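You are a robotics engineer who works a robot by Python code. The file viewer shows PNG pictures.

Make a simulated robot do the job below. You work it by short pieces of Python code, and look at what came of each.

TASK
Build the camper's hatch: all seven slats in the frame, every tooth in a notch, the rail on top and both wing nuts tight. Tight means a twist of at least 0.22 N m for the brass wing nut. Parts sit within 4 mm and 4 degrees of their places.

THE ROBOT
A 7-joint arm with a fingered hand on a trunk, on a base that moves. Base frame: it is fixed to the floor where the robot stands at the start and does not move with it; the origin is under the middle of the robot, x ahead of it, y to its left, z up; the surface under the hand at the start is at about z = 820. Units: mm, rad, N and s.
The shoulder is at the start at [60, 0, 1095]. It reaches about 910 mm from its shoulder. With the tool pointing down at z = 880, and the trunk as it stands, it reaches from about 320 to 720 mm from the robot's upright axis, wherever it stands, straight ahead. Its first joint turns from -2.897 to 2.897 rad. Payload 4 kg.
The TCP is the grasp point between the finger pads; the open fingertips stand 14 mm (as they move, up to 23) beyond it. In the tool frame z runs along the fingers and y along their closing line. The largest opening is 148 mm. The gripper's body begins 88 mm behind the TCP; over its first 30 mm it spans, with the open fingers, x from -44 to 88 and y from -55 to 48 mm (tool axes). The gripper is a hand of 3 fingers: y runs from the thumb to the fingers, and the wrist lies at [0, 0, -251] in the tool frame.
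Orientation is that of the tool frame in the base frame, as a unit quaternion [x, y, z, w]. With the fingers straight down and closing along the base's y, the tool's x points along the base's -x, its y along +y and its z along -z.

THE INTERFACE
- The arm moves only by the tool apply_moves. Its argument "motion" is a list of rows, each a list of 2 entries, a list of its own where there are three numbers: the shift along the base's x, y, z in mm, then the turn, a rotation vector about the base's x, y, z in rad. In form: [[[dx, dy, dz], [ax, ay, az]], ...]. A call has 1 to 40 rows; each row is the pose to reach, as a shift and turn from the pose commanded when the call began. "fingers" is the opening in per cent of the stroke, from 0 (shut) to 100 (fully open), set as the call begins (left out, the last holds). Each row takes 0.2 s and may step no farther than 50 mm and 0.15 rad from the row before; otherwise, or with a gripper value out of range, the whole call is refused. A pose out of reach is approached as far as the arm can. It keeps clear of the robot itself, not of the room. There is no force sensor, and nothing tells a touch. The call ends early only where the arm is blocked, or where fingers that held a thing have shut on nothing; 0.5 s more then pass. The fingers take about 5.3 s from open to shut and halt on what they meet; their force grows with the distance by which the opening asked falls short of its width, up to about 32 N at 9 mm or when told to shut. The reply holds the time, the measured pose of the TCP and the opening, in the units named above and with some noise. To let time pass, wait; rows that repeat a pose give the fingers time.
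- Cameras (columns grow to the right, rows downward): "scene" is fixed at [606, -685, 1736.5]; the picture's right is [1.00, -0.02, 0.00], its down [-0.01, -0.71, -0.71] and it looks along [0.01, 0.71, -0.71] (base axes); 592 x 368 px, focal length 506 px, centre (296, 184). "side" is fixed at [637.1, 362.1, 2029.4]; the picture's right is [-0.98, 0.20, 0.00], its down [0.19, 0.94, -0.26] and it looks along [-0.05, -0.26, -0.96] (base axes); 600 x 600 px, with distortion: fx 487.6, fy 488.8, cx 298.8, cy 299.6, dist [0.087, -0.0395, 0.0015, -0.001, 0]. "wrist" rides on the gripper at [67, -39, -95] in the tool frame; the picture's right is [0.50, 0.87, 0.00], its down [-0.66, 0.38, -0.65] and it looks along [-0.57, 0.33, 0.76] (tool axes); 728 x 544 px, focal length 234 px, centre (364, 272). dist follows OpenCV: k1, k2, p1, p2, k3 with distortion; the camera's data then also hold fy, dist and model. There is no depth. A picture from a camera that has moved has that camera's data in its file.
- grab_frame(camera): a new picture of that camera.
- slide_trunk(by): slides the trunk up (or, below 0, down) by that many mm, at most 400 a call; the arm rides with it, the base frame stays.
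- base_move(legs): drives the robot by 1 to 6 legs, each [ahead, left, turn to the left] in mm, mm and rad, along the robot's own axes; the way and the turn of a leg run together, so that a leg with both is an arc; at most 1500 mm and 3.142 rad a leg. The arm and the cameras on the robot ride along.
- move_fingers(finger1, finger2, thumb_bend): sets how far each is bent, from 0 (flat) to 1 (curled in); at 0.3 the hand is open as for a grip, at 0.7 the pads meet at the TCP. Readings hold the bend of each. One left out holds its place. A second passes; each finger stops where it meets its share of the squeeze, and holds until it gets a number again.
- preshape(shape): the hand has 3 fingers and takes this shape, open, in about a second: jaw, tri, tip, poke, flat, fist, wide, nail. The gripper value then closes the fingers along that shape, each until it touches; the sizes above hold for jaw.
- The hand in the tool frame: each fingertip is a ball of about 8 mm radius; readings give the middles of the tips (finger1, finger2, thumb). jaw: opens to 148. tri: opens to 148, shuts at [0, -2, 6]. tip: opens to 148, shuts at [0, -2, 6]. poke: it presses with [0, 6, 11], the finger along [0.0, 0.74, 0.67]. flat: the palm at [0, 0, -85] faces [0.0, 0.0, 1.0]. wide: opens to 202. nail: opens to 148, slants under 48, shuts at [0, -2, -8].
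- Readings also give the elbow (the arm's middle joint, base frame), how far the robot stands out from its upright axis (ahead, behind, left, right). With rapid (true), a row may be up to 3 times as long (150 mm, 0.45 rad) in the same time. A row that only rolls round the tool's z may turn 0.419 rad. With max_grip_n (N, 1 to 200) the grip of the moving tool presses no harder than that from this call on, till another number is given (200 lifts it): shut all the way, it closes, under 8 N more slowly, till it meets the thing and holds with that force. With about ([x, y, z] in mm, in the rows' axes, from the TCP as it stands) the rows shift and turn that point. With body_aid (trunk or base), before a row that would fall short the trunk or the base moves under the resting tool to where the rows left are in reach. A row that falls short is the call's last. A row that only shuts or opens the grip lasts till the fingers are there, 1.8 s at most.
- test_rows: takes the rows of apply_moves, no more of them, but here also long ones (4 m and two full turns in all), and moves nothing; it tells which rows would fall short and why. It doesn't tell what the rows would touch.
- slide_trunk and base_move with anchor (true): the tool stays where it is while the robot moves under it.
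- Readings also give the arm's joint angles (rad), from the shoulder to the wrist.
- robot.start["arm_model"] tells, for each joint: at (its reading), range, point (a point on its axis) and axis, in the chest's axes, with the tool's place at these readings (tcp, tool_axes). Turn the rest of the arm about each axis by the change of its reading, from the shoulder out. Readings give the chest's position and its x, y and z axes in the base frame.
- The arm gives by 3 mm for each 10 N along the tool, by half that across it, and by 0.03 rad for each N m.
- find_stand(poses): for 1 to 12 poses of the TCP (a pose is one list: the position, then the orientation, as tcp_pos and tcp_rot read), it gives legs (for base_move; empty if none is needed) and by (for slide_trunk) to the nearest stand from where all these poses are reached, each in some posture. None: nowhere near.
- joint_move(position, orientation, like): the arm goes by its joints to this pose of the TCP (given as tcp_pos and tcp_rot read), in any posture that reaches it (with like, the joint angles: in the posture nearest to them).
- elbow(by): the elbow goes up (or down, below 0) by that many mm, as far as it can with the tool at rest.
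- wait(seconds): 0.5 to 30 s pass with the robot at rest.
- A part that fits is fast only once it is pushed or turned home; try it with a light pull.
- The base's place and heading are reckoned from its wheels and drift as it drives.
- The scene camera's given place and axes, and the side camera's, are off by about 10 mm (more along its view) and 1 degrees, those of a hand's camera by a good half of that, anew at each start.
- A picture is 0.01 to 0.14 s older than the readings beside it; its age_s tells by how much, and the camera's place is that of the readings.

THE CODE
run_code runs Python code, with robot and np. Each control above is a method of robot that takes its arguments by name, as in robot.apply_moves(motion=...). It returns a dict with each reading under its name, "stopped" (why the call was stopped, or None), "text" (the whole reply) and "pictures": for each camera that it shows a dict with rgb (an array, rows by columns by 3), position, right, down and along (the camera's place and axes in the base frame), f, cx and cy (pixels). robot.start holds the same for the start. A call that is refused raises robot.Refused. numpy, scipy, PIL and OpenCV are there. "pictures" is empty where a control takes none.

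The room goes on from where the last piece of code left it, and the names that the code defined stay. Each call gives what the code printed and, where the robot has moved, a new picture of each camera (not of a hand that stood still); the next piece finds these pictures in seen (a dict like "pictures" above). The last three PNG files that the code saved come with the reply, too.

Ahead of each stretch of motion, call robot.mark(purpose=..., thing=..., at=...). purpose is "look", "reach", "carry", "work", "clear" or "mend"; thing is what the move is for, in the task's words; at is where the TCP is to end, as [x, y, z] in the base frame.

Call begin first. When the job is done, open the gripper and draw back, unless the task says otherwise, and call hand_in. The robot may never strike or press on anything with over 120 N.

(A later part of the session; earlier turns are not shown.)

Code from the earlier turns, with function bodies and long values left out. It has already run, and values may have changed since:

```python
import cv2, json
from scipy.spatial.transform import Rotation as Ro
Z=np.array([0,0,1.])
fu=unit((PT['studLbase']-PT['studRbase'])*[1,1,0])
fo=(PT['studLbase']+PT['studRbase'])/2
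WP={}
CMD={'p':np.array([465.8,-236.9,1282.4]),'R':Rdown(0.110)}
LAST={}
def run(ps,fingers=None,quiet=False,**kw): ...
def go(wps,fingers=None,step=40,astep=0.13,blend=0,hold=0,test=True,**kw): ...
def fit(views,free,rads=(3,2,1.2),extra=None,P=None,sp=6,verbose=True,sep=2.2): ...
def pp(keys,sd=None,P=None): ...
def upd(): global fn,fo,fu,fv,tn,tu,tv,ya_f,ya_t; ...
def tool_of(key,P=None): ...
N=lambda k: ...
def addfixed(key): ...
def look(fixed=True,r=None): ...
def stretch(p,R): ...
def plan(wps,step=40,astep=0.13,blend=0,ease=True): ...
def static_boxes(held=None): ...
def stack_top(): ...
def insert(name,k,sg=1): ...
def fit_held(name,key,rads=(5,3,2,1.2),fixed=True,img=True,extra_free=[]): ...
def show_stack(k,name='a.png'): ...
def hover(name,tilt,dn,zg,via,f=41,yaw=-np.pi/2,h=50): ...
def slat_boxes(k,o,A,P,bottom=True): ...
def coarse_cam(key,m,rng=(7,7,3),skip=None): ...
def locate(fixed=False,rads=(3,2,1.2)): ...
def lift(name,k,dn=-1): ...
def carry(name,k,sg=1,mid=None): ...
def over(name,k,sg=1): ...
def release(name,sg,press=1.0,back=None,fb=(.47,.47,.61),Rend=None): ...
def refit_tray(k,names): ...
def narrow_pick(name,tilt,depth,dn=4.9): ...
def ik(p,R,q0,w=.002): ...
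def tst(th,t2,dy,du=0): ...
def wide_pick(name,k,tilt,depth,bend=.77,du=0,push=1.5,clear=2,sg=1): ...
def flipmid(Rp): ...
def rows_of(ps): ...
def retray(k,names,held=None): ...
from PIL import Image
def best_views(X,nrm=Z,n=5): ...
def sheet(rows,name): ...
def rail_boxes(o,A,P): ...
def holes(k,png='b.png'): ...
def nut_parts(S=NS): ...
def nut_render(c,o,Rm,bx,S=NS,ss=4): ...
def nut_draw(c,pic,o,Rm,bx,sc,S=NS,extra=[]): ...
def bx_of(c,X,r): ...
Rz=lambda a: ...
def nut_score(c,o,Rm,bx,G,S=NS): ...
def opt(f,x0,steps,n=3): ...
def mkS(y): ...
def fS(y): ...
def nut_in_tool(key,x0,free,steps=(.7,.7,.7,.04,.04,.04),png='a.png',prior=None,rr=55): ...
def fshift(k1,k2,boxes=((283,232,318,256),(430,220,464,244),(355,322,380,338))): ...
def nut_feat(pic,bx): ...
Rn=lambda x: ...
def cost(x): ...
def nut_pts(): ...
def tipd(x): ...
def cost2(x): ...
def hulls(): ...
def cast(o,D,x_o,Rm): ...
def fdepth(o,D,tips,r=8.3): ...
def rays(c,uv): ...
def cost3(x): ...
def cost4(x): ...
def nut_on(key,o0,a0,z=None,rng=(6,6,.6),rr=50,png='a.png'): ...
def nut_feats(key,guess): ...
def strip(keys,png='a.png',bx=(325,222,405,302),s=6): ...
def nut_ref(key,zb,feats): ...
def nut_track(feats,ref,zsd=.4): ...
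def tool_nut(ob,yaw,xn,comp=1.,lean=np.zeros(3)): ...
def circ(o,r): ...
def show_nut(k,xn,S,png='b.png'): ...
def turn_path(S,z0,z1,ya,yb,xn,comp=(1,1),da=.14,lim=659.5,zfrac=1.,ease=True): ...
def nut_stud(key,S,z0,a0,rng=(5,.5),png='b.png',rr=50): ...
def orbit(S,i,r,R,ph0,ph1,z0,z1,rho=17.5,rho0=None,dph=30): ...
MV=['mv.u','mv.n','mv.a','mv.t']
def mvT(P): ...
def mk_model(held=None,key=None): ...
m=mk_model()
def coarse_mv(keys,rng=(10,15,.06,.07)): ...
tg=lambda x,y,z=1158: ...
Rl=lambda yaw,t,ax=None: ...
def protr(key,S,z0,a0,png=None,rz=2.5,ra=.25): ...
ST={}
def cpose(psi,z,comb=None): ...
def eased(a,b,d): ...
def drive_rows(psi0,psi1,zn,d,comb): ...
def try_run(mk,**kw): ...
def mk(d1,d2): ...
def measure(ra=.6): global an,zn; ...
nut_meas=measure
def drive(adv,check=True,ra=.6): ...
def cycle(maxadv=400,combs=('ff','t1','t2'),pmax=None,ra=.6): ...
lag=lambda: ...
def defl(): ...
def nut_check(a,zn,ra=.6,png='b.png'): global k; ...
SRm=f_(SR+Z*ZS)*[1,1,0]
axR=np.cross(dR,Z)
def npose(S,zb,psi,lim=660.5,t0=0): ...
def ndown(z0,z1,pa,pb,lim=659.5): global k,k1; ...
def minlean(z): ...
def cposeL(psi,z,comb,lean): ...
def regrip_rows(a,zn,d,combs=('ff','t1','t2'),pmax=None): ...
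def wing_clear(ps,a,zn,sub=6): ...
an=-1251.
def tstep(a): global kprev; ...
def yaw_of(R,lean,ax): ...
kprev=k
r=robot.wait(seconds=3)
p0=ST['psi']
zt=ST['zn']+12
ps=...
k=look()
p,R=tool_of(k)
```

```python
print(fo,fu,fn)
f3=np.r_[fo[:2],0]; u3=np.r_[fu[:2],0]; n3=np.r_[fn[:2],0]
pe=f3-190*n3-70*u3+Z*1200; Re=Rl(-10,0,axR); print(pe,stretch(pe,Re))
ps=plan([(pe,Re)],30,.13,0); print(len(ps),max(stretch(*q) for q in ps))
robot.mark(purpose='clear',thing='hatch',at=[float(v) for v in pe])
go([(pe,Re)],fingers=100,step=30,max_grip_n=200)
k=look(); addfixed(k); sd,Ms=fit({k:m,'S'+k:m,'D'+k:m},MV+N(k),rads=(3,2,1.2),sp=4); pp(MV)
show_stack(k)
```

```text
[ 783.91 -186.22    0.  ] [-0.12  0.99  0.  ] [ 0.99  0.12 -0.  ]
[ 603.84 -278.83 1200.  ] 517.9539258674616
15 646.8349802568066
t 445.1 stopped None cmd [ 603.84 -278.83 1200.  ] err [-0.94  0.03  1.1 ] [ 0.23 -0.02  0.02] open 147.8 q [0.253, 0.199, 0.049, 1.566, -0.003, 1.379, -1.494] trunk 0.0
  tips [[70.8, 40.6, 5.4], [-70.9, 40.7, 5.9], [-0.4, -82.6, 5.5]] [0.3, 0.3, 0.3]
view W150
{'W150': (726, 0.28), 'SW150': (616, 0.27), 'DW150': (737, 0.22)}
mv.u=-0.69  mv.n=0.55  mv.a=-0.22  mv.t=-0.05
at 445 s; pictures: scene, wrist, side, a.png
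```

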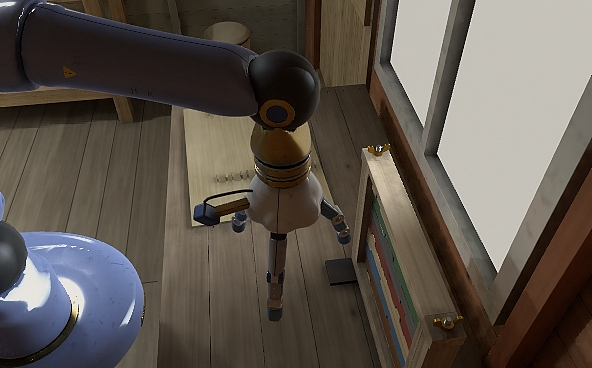

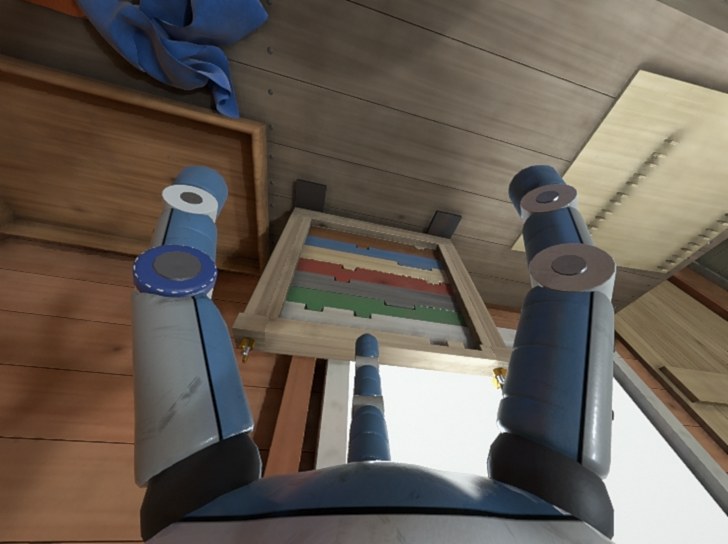

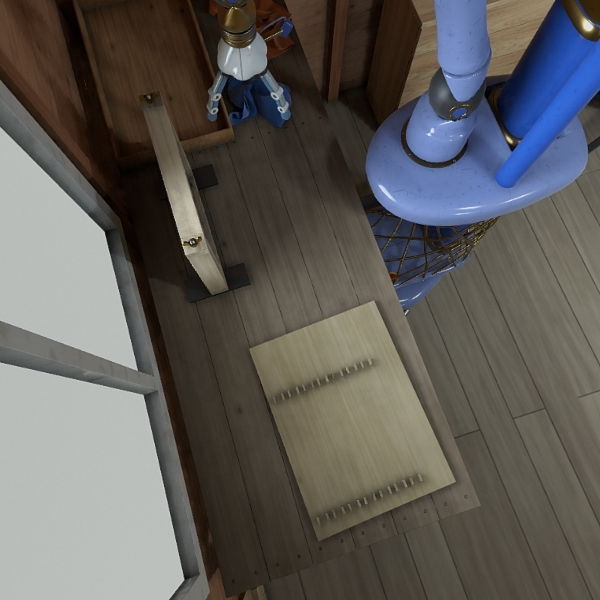

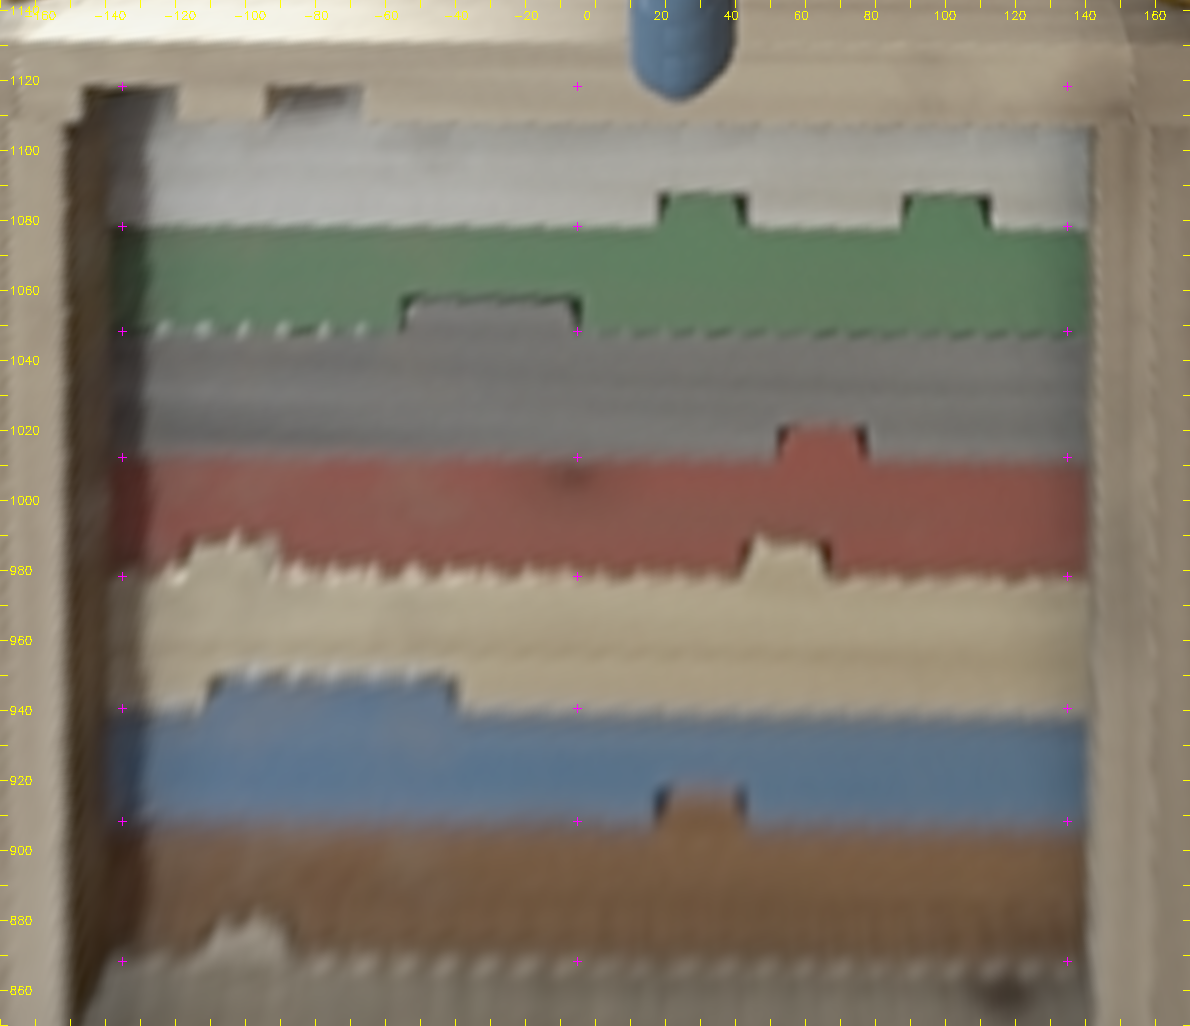

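```python
f=WP[k]['f32']
def cz(bx,s=10): return np.clip(cv2.resize(f[bx[1]:bx[3],bx[0]:bx[2]],None,fx=s,fy=s,interpolation=cv2.INTER_CUBIC),0,255).astype(np.uint8)[::-1,::-1]
Image.fromarray(np.hstack([cz((455,325,525,400)),cz((218,300,288,375))])).save('a.png')
s0=robot.start['pictures']['side']['rgb']; s1=seen['side']['rgb']
Image.fromarray(np.hstack([np.array(s0,dtype=np.uint8),np.array(s1,dtype=np.uint8)])).resize((1800,900)).save('b.png')
```

```text
at 445 s; pictures: a.png, b.png
```

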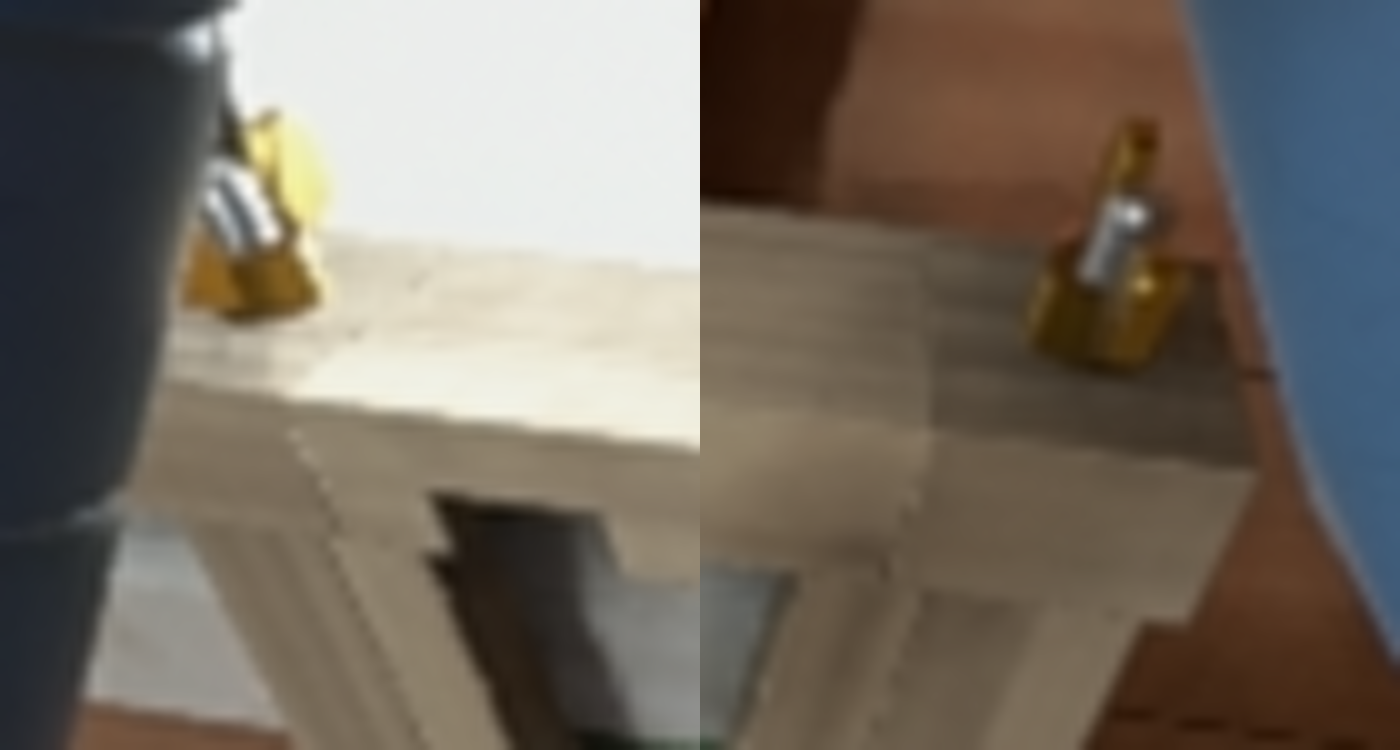

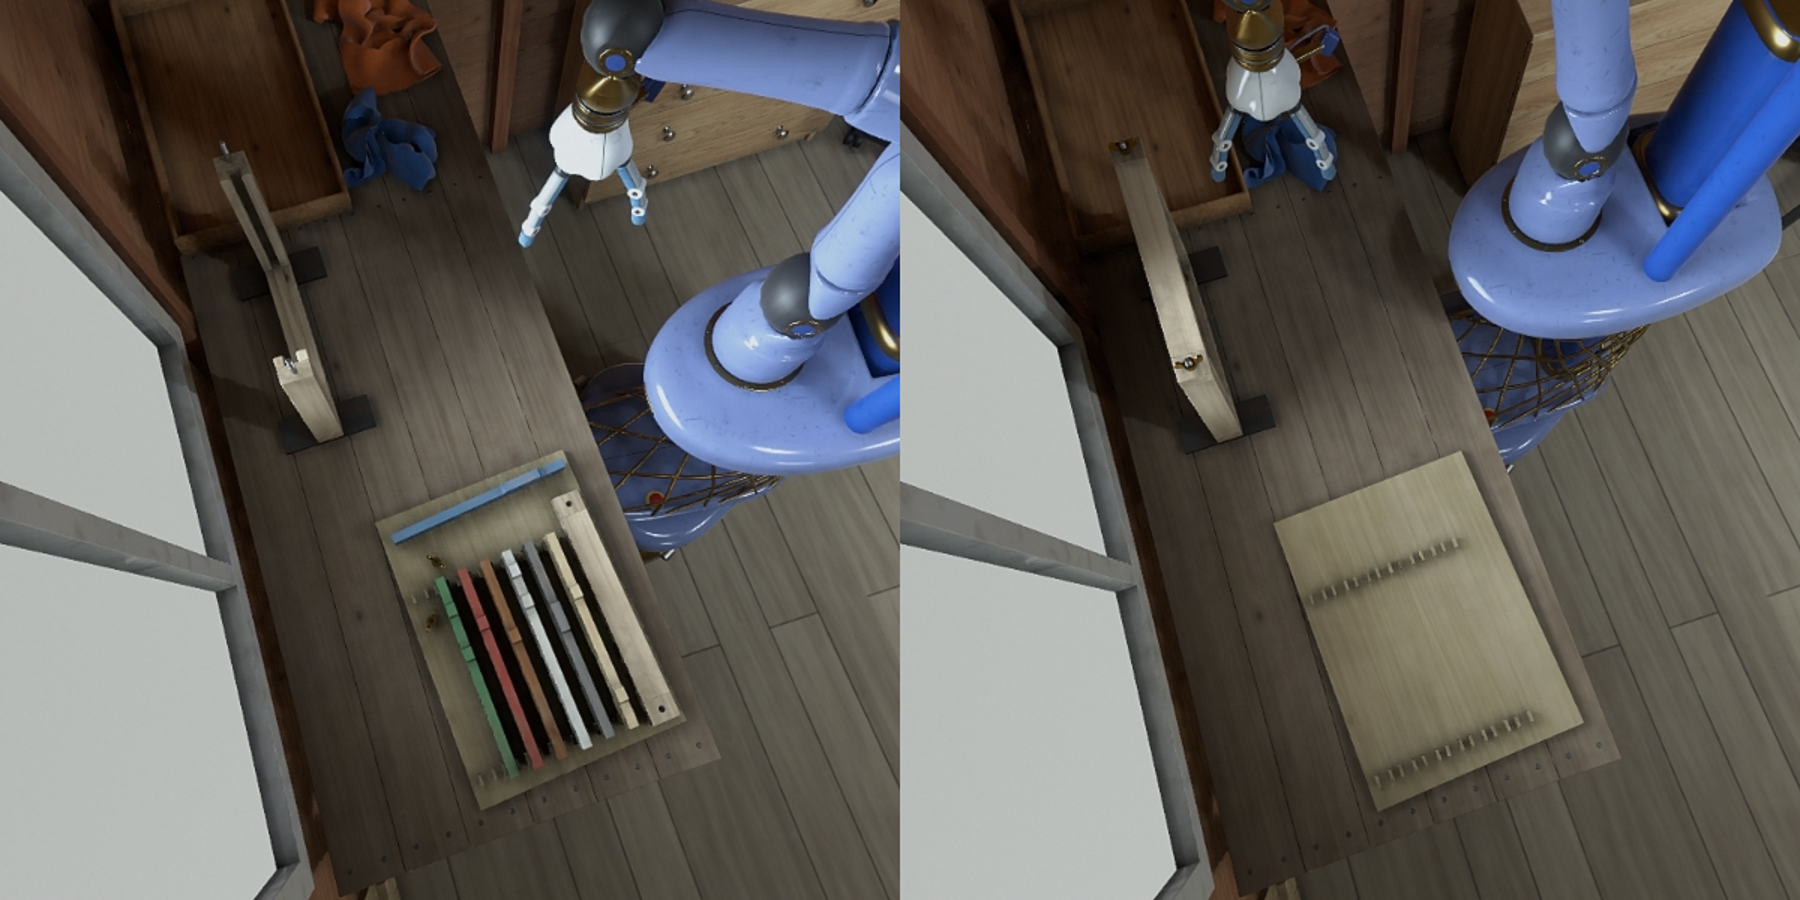

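Request:
hand_in()

```text
Handed in.
```

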